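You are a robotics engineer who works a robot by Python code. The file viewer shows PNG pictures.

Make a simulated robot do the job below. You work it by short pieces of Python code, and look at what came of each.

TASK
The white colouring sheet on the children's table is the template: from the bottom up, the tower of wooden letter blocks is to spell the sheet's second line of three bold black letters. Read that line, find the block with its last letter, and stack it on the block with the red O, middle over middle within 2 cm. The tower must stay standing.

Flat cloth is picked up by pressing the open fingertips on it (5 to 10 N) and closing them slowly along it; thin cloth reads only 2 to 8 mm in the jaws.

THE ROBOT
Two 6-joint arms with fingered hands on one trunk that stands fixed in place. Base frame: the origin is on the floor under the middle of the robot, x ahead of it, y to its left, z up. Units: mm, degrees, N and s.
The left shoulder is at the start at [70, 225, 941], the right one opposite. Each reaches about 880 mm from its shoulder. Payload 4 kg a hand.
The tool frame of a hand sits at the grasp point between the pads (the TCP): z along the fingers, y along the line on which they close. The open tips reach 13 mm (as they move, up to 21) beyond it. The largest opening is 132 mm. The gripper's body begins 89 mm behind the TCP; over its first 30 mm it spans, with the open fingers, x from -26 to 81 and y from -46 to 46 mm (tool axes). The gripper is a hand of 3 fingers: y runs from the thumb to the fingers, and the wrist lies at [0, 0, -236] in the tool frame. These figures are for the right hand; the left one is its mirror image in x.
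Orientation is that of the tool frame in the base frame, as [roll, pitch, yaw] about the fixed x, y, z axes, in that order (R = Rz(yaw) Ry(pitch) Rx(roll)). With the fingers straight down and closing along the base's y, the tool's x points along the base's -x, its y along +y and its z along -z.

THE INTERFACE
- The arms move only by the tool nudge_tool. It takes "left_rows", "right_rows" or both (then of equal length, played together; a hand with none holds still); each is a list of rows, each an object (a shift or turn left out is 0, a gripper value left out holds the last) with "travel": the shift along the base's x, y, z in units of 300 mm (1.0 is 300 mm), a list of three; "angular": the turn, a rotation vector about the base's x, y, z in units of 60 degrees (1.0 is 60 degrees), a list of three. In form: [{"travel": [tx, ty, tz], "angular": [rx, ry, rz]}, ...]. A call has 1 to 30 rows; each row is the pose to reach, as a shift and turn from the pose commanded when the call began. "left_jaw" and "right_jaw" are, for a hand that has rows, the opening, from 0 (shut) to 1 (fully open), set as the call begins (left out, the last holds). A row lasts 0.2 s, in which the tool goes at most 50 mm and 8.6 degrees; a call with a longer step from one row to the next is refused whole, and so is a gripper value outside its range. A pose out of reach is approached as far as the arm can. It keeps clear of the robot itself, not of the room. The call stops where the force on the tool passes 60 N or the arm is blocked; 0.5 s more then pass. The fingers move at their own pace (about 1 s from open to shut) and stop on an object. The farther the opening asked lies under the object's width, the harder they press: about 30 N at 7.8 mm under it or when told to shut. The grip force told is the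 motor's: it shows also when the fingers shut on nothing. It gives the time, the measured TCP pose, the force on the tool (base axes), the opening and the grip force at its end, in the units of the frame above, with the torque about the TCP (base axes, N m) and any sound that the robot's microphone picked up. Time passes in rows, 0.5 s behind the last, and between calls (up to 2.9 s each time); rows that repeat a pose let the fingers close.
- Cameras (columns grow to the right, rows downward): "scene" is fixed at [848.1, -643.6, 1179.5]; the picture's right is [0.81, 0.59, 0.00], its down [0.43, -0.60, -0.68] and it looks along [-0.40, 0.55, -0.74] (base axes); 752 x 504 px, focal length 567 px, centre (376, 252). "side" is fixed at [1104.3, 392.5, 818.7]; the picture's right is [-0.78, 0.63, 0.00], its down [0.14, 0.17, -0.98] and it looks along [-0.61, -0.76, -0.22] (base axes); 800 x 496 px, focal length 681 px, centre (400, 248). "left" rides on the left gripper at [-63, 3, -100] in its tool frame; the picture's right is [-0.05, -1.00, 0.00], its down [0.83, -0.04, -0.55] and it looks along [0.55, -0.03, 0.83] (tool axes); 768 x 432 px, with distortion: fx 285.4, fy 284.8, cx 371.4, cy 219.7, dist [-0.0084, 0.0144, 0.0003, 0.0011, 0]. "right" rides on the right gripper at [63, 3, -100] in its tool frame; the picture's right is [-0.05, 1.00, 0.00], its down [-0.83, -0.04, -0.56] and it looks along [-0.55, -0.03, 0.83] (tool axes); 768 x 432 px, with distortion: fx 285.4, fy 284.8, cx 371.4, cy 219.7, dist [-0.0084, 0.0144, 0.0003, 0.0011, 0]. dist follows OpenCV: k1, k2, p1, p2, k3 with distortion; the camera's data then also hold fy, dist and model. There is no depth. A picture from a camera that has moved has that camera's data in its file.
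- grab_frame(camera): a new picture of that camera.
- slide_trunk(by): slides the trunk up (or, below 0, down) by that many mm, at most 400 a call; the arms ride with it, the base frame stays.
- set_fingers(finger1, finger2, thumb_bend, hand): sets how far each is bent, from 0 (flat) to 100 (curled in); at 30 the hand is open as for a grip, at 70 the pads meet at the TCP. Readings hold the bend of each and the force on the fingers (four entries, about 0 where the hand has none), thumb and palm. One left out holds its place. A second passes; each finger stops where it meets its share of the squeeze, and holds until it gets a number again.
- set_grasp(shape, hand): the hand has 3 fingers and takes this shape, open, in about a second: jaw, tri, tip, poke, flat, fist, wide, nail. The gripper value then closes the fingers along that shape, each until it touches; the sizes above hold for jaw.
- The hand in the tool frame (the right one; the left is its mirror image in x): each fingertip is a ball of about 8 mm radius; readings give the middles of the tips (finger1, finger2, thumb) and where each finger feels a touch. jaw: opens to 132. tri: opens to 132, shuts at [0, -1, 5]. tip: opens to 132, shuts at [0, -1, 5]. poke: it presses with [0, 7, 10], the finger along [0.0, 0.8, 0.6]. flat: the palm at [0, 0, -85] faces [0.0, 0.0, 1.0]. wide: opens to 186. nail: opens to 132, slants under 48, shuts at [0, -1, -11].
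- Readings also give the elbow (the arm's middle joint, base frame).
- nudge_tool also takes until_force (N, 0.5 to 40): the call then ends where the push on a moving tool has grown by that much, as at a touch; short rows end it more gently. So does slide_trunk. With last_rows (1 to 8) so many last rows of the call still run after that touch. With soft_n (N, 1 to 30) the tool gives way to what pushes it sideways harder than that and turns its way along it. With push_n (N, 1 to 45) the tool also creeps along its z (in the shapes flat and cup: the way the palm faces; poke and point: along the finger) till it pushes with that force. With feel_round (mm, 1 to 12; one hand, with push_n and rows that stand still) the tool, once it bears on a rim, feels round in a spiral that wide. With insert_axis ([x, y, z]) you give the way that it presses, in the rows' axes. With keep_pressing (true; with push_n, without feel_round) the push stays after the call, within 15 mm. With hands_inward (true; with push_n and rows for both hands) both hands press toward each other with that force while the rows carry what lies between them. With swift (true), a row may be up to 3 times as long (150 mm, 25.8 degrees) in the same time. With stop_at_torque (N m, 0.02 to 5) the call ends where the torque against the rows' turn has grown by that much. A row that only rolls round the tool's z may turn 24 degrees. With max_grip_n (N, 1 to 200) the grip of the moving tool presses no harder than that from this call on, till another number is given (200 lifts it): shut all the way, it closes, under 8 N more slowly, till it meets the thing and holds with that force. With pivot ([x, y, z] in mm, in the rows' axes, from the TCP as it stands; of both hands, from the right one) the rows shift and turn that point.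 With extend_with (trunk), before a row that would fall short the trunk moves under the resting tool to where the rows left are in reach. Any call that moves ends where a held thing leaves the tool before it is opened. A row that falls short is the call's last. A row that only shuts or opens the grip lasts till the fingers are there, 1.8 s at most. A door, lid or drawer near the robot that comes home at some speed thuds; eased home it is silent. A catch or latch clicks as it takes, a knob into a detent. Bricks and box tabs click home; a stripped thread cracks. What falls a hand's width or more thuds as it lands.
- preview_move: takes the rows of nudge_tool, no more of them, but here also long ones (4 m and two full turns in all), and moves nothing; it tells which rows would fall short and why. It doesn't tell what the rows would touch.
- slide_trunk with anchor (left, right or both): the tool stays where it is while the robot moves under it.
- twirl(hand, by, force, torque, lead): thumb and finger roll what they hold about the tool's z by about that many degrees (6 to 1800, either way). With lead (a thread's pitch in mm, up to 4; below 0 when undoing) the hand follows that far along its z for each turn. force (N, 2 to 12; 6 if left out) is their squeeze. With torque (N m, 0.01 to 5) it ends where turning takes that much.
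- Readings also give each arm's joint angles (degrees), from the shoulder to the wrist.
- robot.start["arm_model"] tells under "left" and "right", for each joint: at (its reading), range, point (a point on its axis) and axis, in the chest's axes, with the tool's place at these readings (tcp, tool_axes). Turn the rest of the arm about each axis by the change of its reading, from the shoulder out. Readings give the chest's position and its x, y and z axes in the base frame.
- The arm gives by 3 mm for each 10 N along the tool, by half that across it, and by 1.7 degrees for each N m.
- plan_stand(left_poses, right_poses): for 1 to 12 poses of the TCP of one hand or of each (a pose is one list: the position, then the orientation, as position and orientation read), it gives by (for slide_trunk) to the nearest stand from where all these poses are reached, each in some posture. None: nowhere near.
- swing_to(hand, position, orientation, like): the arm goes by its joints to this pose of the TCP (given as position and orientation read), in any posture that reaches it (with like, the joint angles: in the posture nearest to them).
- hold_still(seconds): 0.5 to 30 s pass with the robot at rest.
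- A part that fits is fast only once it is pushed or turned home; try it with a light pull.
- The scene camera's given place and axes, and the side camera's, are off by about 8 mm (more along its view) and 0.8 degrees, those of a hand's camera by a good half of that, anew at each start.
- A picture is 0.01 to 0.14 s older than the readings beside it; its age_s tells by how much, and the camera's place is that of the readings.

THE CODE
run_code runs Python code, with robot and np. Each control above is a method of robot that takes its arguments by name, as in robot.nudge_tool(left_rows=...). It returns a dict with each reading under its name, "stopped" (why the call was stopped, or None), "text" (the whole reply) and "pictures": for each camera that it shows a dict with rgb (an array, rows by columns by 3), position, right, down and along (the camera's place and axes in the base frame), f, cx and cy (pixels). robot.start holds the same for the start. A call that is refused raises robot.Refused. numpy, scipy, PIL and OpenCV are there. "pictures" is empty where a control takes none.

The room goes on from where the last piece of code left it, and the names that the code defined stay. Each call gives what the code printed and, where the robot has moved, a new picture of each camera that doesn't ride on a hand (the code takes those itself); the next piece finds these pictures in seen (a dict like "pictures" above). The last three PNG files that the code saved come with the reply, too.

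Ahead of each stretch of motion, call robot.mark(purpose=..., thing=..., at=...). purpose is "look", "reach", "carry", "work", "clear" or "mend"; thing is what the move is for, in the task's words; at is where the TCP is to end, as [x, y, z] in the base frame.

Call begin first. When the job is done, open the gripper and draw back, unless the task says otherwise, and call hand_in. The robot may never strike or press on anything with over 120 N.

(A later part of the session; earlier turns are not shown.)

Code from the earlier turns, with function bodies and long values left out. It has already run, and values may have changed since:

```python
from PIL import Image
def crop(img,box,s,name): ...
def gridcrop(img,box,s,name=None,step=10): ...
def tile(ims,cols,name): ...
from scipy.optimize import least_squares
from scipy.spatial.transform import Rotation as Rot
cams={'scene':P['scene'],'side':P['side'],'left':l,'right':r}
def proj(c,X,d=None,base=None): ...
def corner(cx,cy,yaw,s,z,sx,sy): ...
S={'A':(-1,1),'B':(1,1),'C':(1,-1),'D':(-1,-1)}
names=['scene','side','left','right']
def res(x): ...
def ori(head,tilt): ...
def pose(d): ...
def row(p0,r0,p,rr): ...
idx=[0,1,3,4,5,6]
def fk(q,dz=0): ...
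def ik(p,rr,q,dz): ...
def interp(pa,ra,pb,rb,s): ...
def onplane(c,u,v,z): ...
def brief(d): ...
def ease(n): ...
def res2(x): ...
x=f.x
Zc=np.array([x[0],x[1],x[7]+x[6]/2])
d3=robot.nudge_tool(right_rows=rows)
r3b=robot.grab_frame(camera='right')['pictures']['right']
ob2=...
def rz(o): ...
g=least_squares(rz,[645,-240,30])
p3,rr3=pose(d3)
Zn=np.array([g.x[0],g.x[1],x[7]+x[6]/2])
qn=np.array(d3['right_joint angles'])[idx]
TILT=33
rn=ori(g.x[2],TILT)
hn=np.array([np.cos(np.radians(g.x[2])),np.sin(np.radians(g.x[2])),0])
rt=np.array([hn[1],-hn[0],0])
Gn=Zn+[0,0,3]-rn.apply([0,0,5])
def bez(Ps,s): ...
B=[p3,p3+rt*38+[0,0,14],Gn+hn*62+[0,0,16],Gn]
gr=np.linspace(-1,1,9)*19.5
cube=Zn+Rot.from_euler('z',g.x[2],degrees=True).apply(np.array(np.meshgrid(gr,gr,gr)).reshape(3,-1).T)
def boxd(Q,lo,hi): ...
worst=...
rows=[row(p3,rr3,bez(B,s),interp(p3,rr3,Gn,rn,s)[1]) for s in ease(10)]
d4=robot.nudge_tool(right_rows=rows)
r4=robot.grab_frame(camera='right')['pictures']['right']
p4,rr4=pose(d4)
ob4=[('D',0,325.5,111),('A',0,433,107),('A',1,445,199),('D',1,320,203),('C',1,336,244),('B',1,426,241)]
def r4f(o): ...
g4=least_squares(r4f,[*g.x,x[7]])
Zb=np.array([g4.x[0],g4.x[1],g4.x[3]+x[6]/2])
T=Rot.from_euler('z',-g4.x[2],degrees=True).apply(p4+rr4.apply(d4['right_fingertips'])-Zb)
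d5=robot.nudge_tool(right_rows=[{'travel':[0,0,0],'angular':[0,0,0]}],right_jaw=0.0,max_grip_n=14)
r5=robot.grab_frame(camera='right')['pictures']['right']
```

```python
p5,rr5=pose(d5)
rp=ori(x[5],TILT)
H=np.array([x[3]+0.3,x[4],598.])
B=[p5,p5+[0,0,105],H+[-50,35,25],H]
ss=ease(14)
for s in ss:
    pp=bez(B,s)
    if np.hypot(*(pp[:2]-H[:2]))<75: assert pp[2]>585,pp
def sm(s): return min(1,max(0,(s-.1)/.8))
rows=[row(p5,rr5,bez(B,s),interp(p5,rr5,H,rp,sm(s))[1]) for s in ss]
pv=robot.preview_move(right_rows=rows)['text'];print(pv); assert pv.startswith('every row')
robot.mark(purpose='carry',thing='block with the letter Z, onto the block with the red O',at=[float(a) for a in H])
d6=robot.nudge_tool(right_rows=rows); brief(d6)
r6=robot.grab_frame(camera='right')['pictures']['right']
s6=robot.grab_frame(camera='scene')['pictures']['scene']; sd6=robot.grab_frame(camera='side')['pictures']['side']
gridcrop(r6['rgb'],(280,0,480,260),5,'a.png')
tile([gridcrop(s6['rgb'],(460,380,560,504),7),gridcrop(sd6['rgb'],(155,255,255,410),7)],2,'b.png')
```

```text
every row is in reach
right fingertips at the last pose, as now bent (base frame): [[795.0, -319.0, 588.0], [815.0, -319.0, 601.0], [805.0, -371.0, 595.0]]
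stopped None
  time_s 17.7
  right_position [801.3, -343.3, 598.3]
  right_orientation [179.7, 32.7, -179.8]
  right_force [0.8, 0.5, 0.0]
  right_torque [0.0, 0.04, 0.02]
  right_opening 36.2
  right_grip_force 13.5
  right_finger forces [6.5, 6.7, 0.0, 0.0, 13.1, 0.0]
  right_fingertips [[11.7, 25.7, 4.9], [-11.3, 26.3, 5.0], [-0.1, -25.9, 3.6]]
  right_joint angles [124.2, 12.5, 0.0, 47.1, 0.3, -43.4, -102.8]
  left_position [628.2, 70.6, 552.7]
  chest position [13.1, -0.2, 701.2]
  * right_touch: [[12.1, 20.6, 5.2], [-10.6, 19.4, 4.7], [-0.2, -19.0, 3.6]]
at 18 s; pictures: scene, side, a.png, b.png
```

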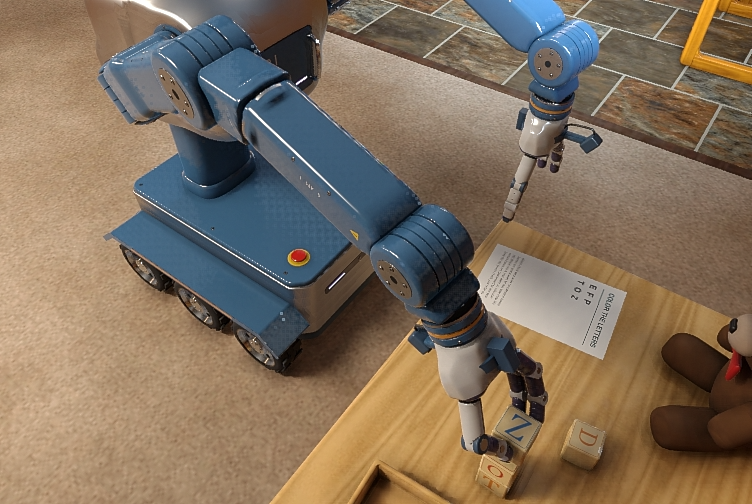

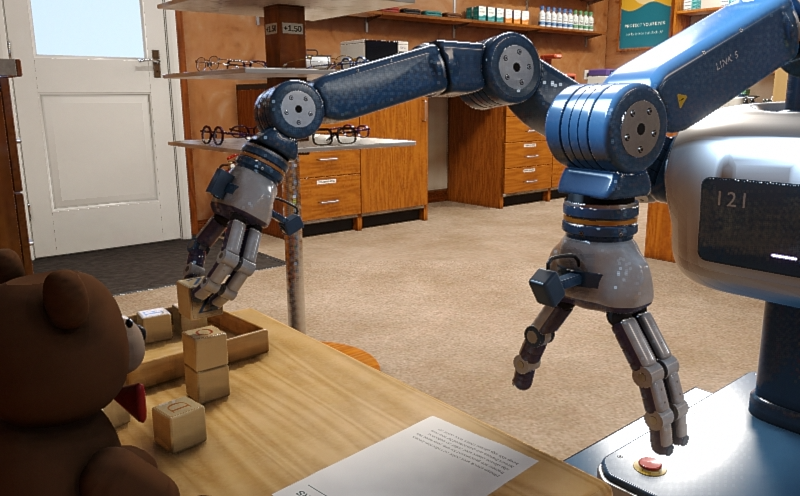

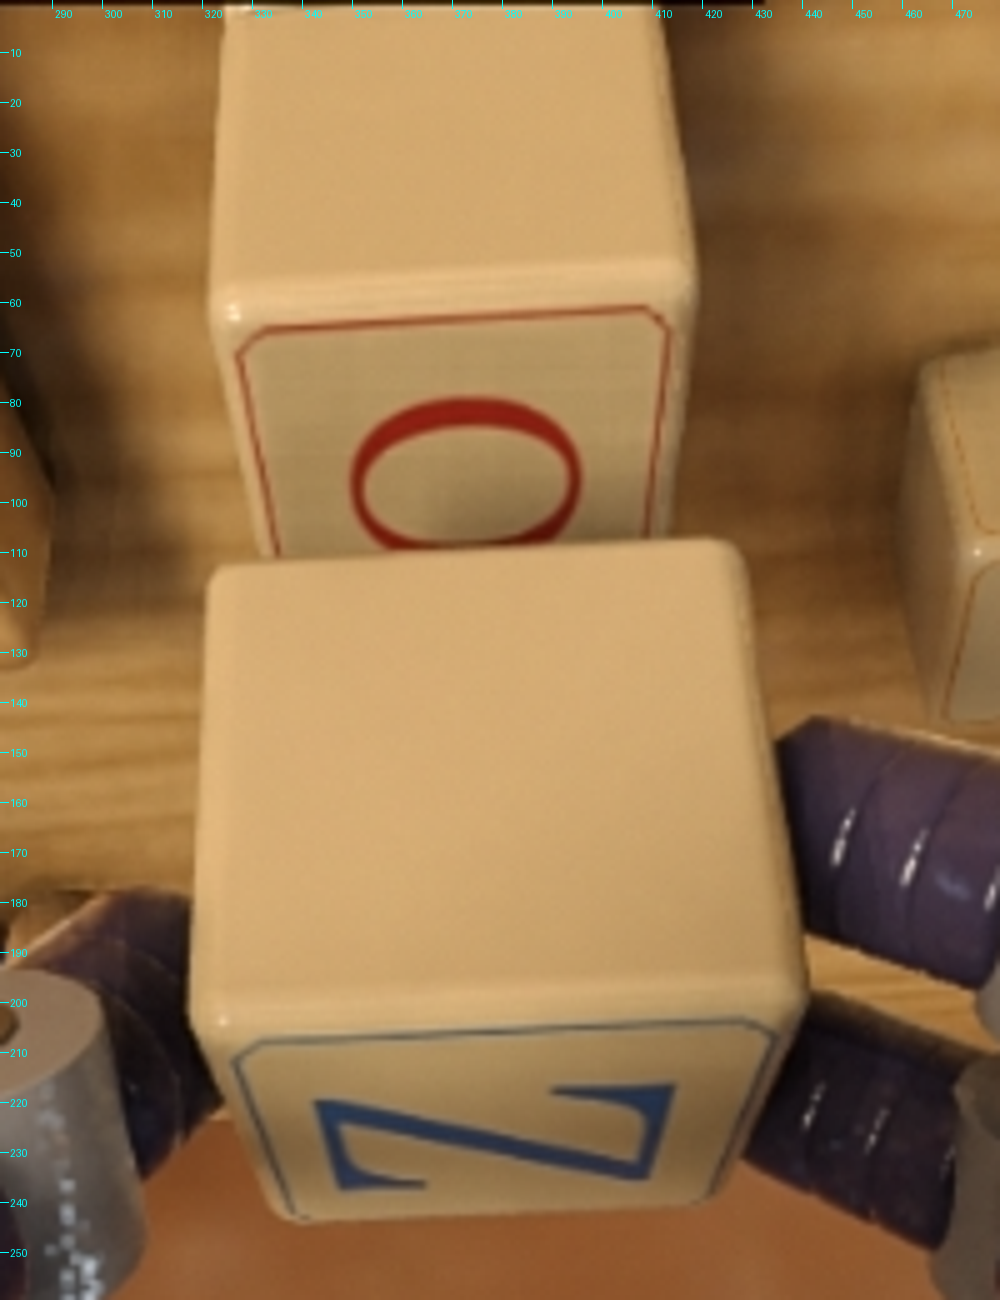

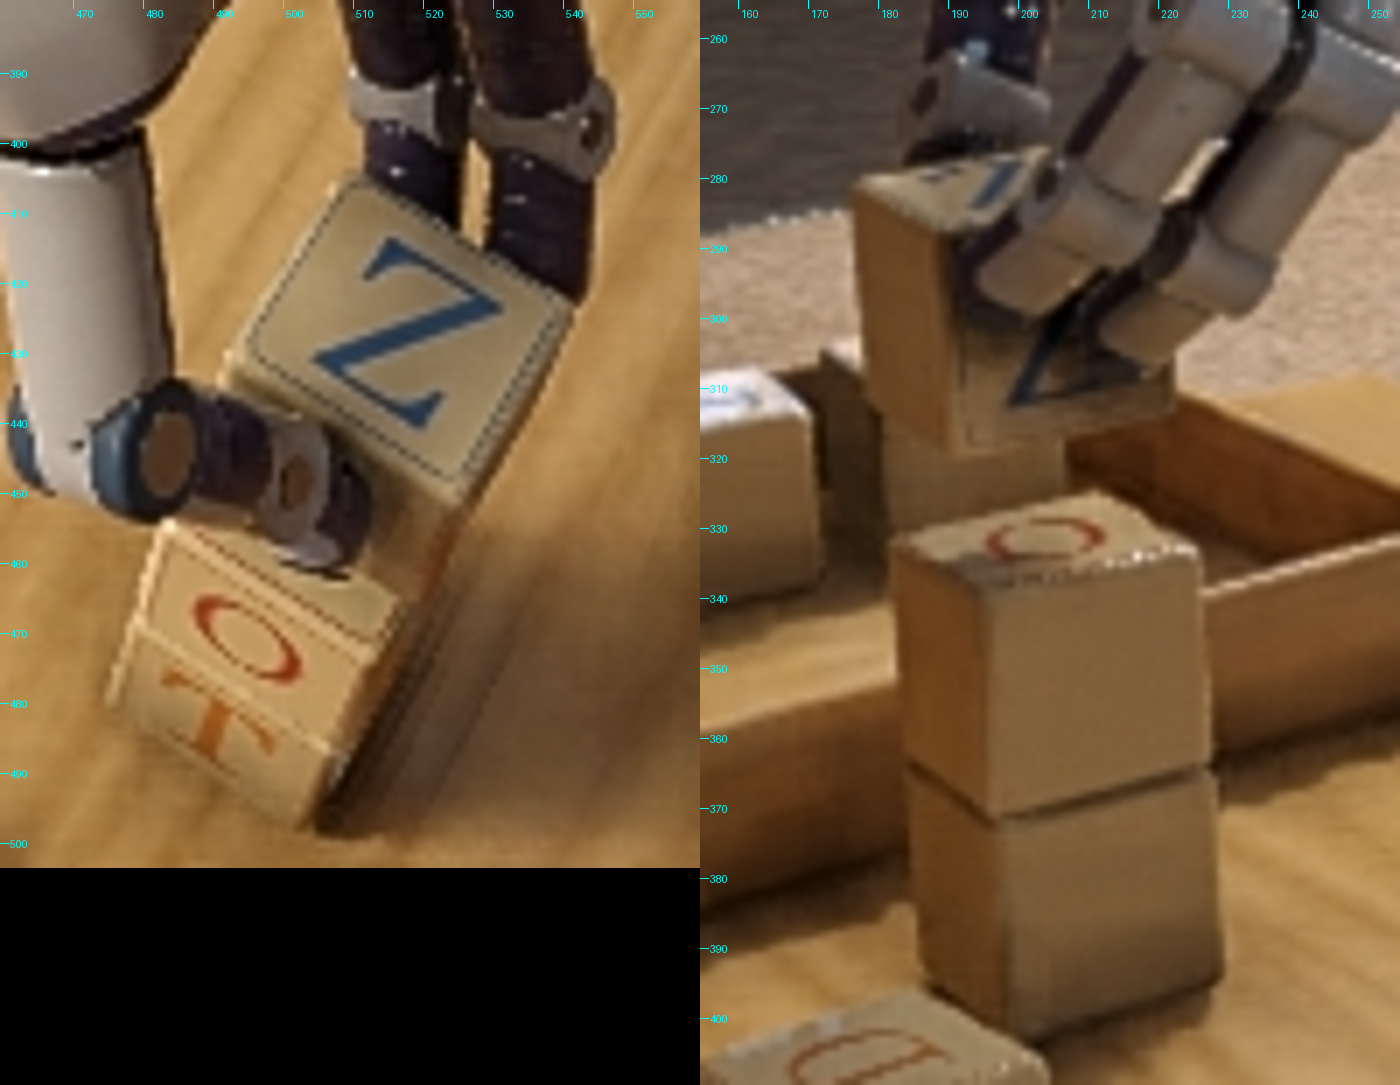

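```python
cams['right#6']=r6
ob6=[('scene','A',1,509.1,403.8),('scene','B',1,542.4,423.1),('scene','C',1,525.5,452.8),('scene','D',1,490.9,431.6),
('side','C',1,175.9,280.2),('side','B',1,189.5,287.1),('side','B',0,191.2,319.5),('side','A',0,223.4,313.4),('side','C',0,178.1,312.4),('side','D',1,203.5,275.2),
('right#6','D',0,320.9,112.5),('right#6','A',0,427.5,106.9),('right#6','A',1,441.9,197.5),('right#6','D',1,316.9,202.5),('right#6','C',1,336.1,243.9),('right#6','B',1,422.5,240.5)]
def fitb(ob,o0):
    def e(o):
        out=[]
        for c,k,lv,u,v in ob:
            i=names.index(c.split('#')[0])
            out+=list((proj(cams[c],corner(*o[:3],x[6],o[3]+lv*x[6],*S[k]),x[8+6*i:14+6*i])[0]-(u,v))/(2 if '#' in c else .7))
        return np.array(out)
    s=least_squares(e,o0);return s.x,np.sqrt((s.fun**2).mean())
print('Z fixed cams',fitb(ob6[:10],[802,-345,0,570]));print('Z hand',fitb(ob6[10:],[802,-345,0,570]))
print('O',x[3:6],'top',x[7]+2*x[6])
print('O in hand cam', proj(r6,[corner(*x[3:6],x[6],x[7]+2*x[6],*S[k]) for k in 'DA']+[[x[3],x[4],x[7]+2*x[6]]],x[26:32]),'seen (321.1,60.5),(419.1,55.5),(372.9,96)')
```

```text
Z fixed cams (array([ 804.8 , -345.87,    1.36,  568.76]), np.float64(1.1988673494989017))
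Z hand (array([ 803.23, -344.42,   -0.73,  569.32]), np.float64(0.5138824558098049))
O [ 802.17 -345.27    0.46] top 543.908892263262
O in hand cam [[321.26  62.01]
 [417.13  55.37]
 [371.27  96.85]] seen (321.1,60.5),(419.1,55.5),(372.9,96)
at 18 s; pictures: none, as the robot has not moved
```

```python
dzs=[4,9,14,18,20.5,22,23,24,25,26,27,28,29,30,31]
rows=[{'travel':[-1.5*min(1,a/18)/300,-0.3*min(1,a/18)/300,-a/300],'angular':[0,0,0]} for a in dzs]
robot.mark(purpose='carry',thing='block with the letter Z, onto the block with the red O',at=[800,-343.6,573])
d7=robot.nudge_tool(right_rows=rows,until_force=2.5); brief(d7)
r7=robot.grab_frame(camera='right')['pictures']['right']
s7=robot.grab_frame(camera='scene')['pictures']['scene']; sd7=robot.grab_frame(camera='side')['pictures']['side']
gridcrop(r7['rgb'],(280,0,480,260),3,'a.png')
tile([gridcrop(s7['rgb'],(460,380,560,504),6),gridcrop(sd7['rgb'],(155,265,255,410),6)],2,'b.png')
```

```text
stopped stopped in row 11 (right hand): the force on the tool changed by as much as was asked; the commanded pose now lies on the row's line, as far along as the tool got
  time_s 20.4
  right_position [802.0, -345.3, 575.3]
  right_orientation [179.7, 32.7, -179.8]
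  right_force [-0.3, -0.3, 0.8]
  right_torque [0.02, 0.0, 0.02]
  right_opening 36.2
  right_grip_force 14.0
  right_finger forces [6.4, 6.6, 0.0, 0.0, 13.3, 0.1]
  right_fingertips [[11.7, 25.7, 4.9], [-11.3, 26.3, 5.0], [-0.1, -25.9, 3.6]]
  right_joint angles [123.0, 12.7, 0.0, 49.0, 0.7, -40.3, -103.4]
  left_position [628.1, 70.6, 552.8]
  chest position [13.1, -0.2, 701.2]
  * right_touch: [[11.9, 20.2, 5.5], [-11.1, 20.2, 4.8], [-0.4, -20.0, 4.5]]
at 20 s; pictures: scene, side, a.png, b.png
```

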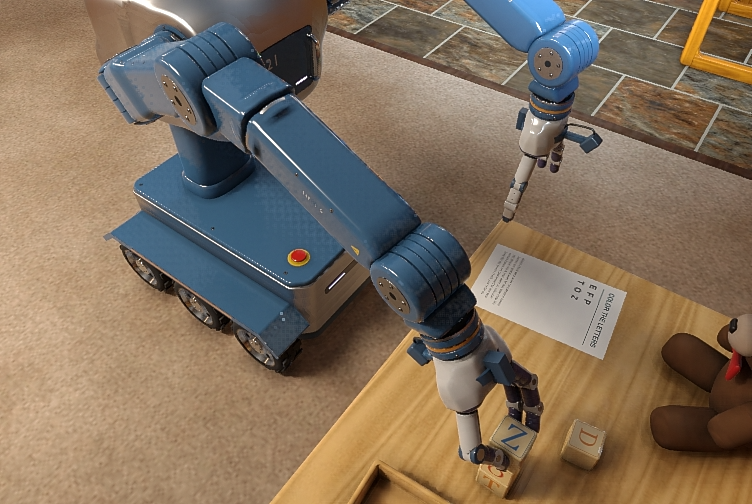

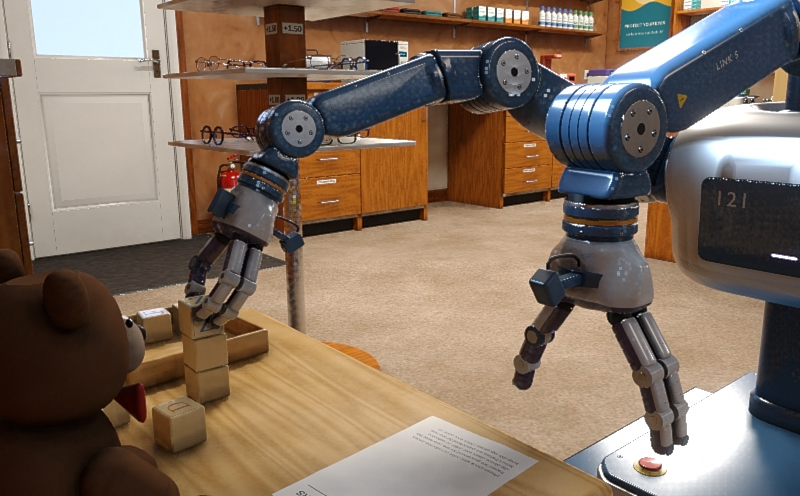

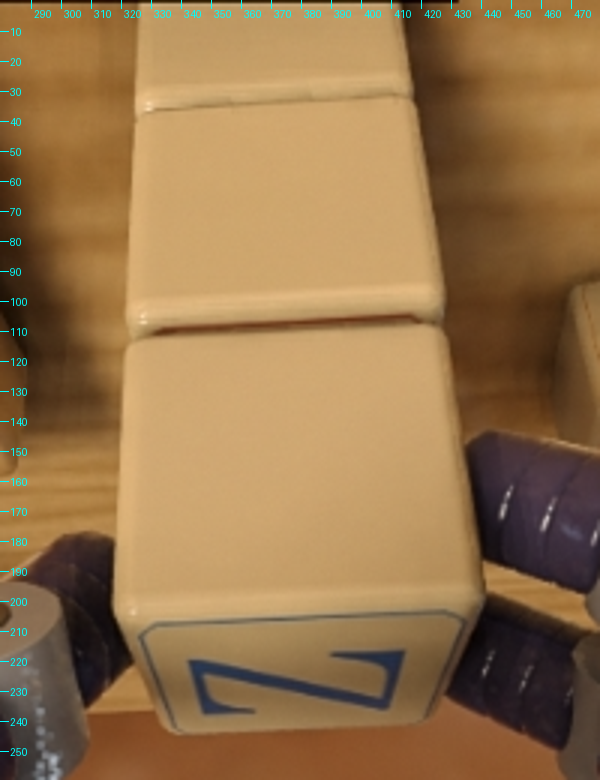

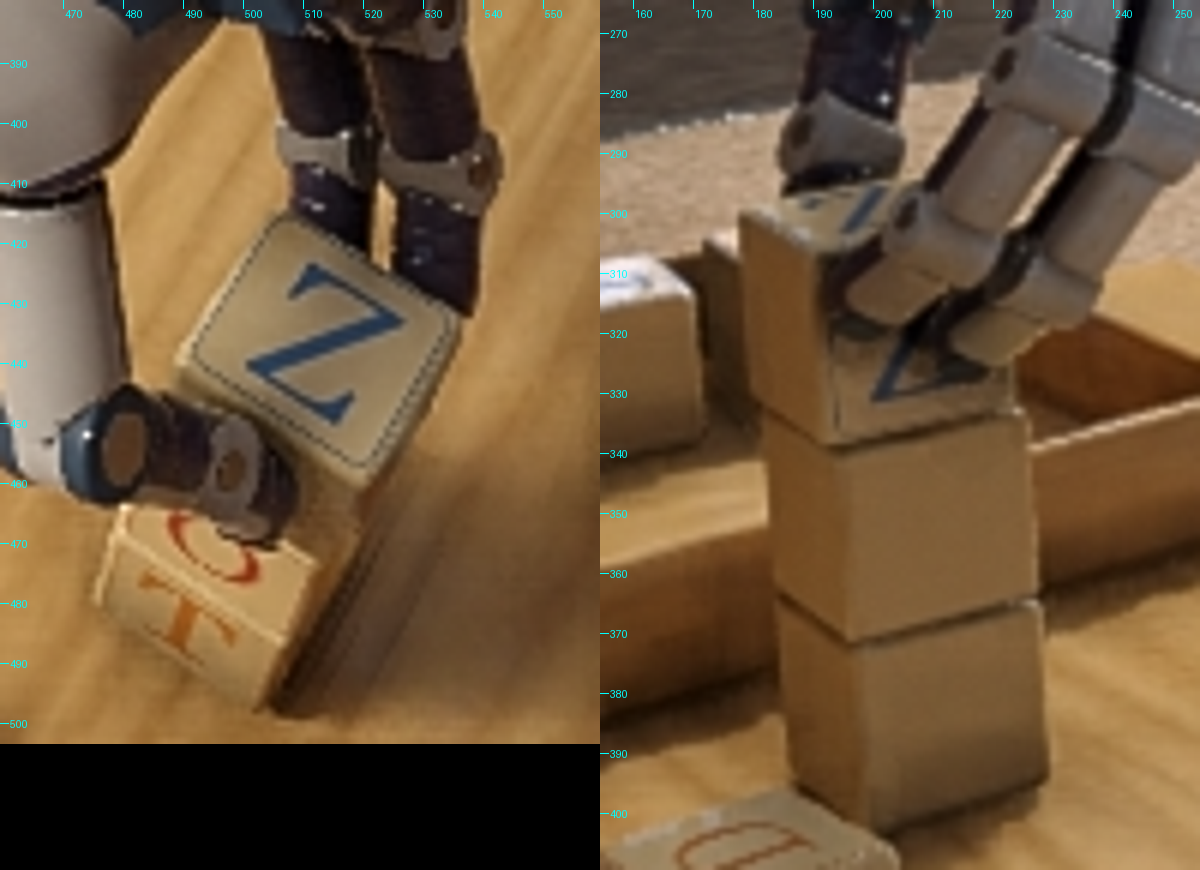

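```python
p7,rr7=pose(d7)
D=np.array([-100,0,115.])
rows=[{'travel':[0,0,0],'angular':[0,0,0]}]*3+[{'travel':[float(a) for a in D*s/300],'angular':[0,0,0]} for s in ease(8)]
pv=robot.preview_move(right_rows=rows)['text']; assert pv.startswith('every row'),pv
robot.mark(purpose='clear',thing='block with the letter Z',at=[float(a) for a in p7+D])
d8=robot.nudge_tool(right_rows=rows,right_jaw=1.0); brief(d8)
r8=robot.grab_frame(camera='right')['pictures']['right']
s8=robot.grab_frame(camera='scene')['pictures']['scene']; sd8=robot.grab_frame(camera='side')['pictures']['side']
Image.fromarray(r8['rgb']).save('a.png')
tile([gridcrop(s8['rgb'],(460,380,560,504),7),gridcrop(sd8['rgb'],(155,280,255,410),7)],2,'b.png')
```

```text
stopped None
  time_s 24.3
  right_position [698.9, -345.7, 689.1]
  right_orientation [179.8, 32.9, -179.8]
  right_force [0.4, -1.3, -0.8]
  right_torque [-0.04, 0.01, -0.02]
  right_opening 130.5
  right_grip_force 0.0
  right_finger forces [0.0, 0.0, 0.0, 0.0, 0.0, 0.0]
  right_fingertips [[11.9, 73.7, 5.7], [-11.5, 74.0, 4.8], [0.3, -74.5, 3.9]]
  right_joint angles [151.9, 16.9, 0.0, 77.6, -11.7, -39.9, -96.2]
  left_position [627.7, 71.1, 552.7]
  chest position [13.0, -0.2, 701.2]
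at 24 s; pictures: scene, side, a.png, b.png
```

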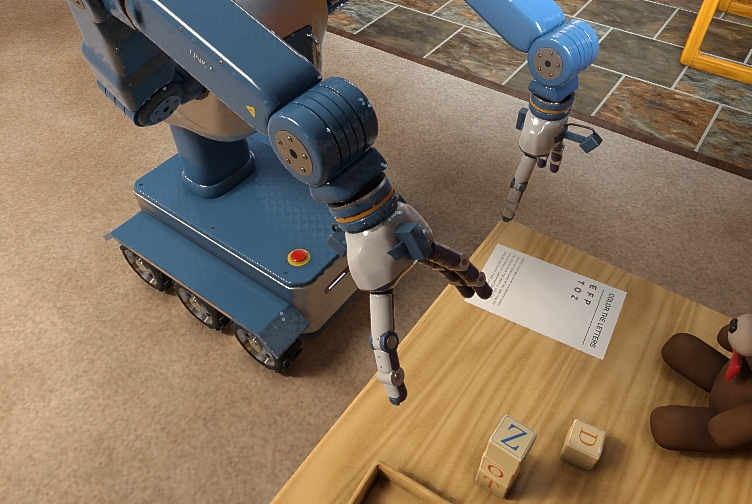

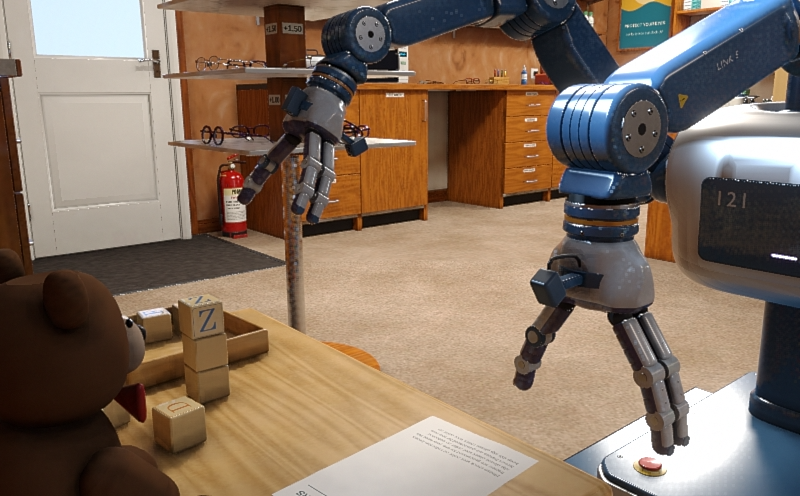

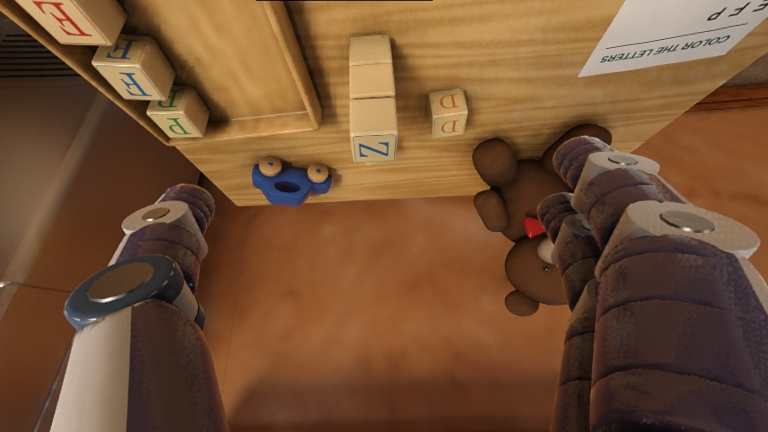

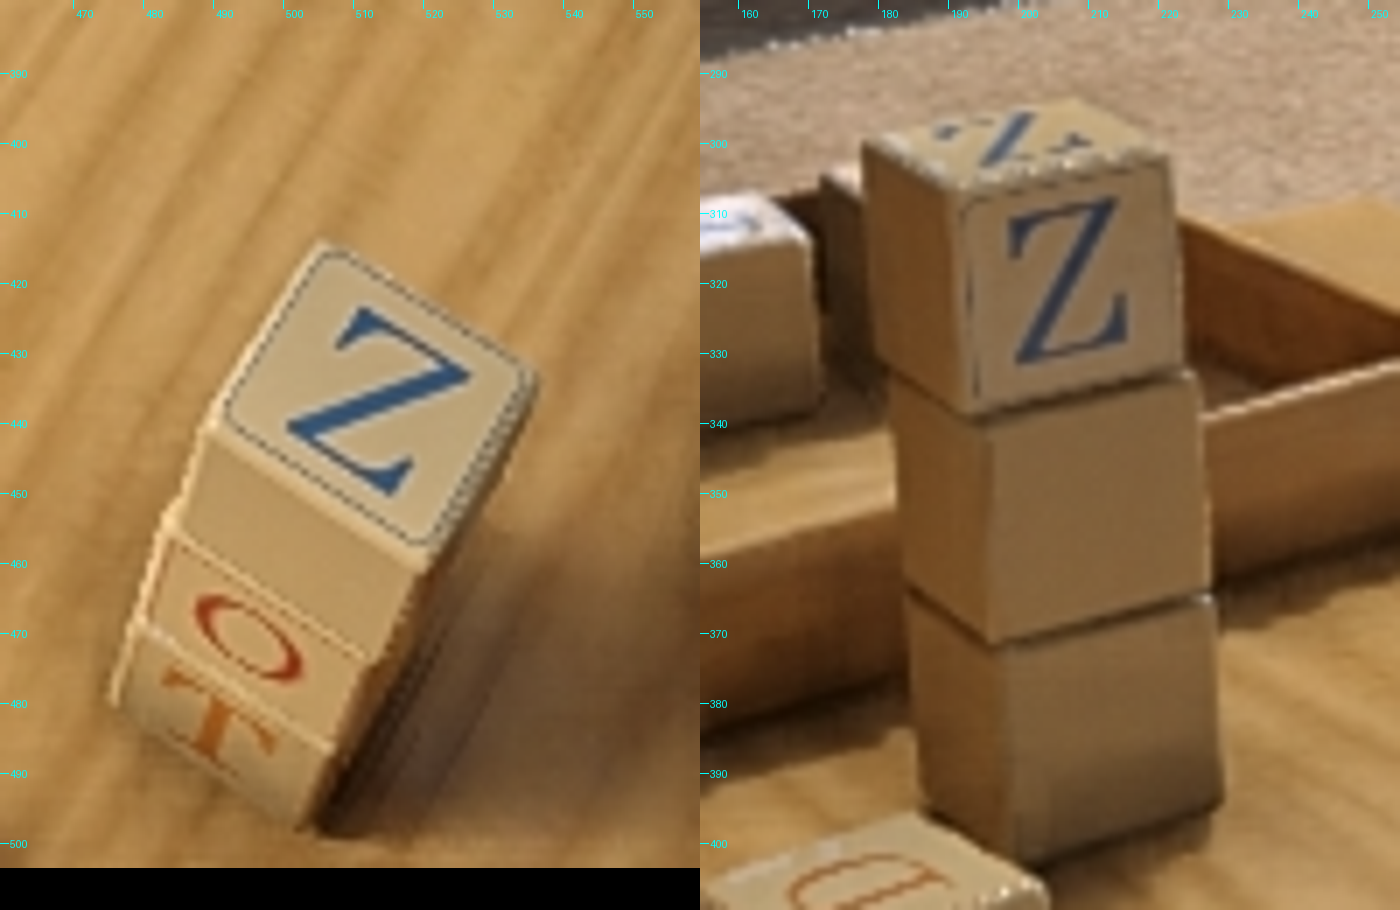

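Request:
hand_in()

```text
Handed in.
```

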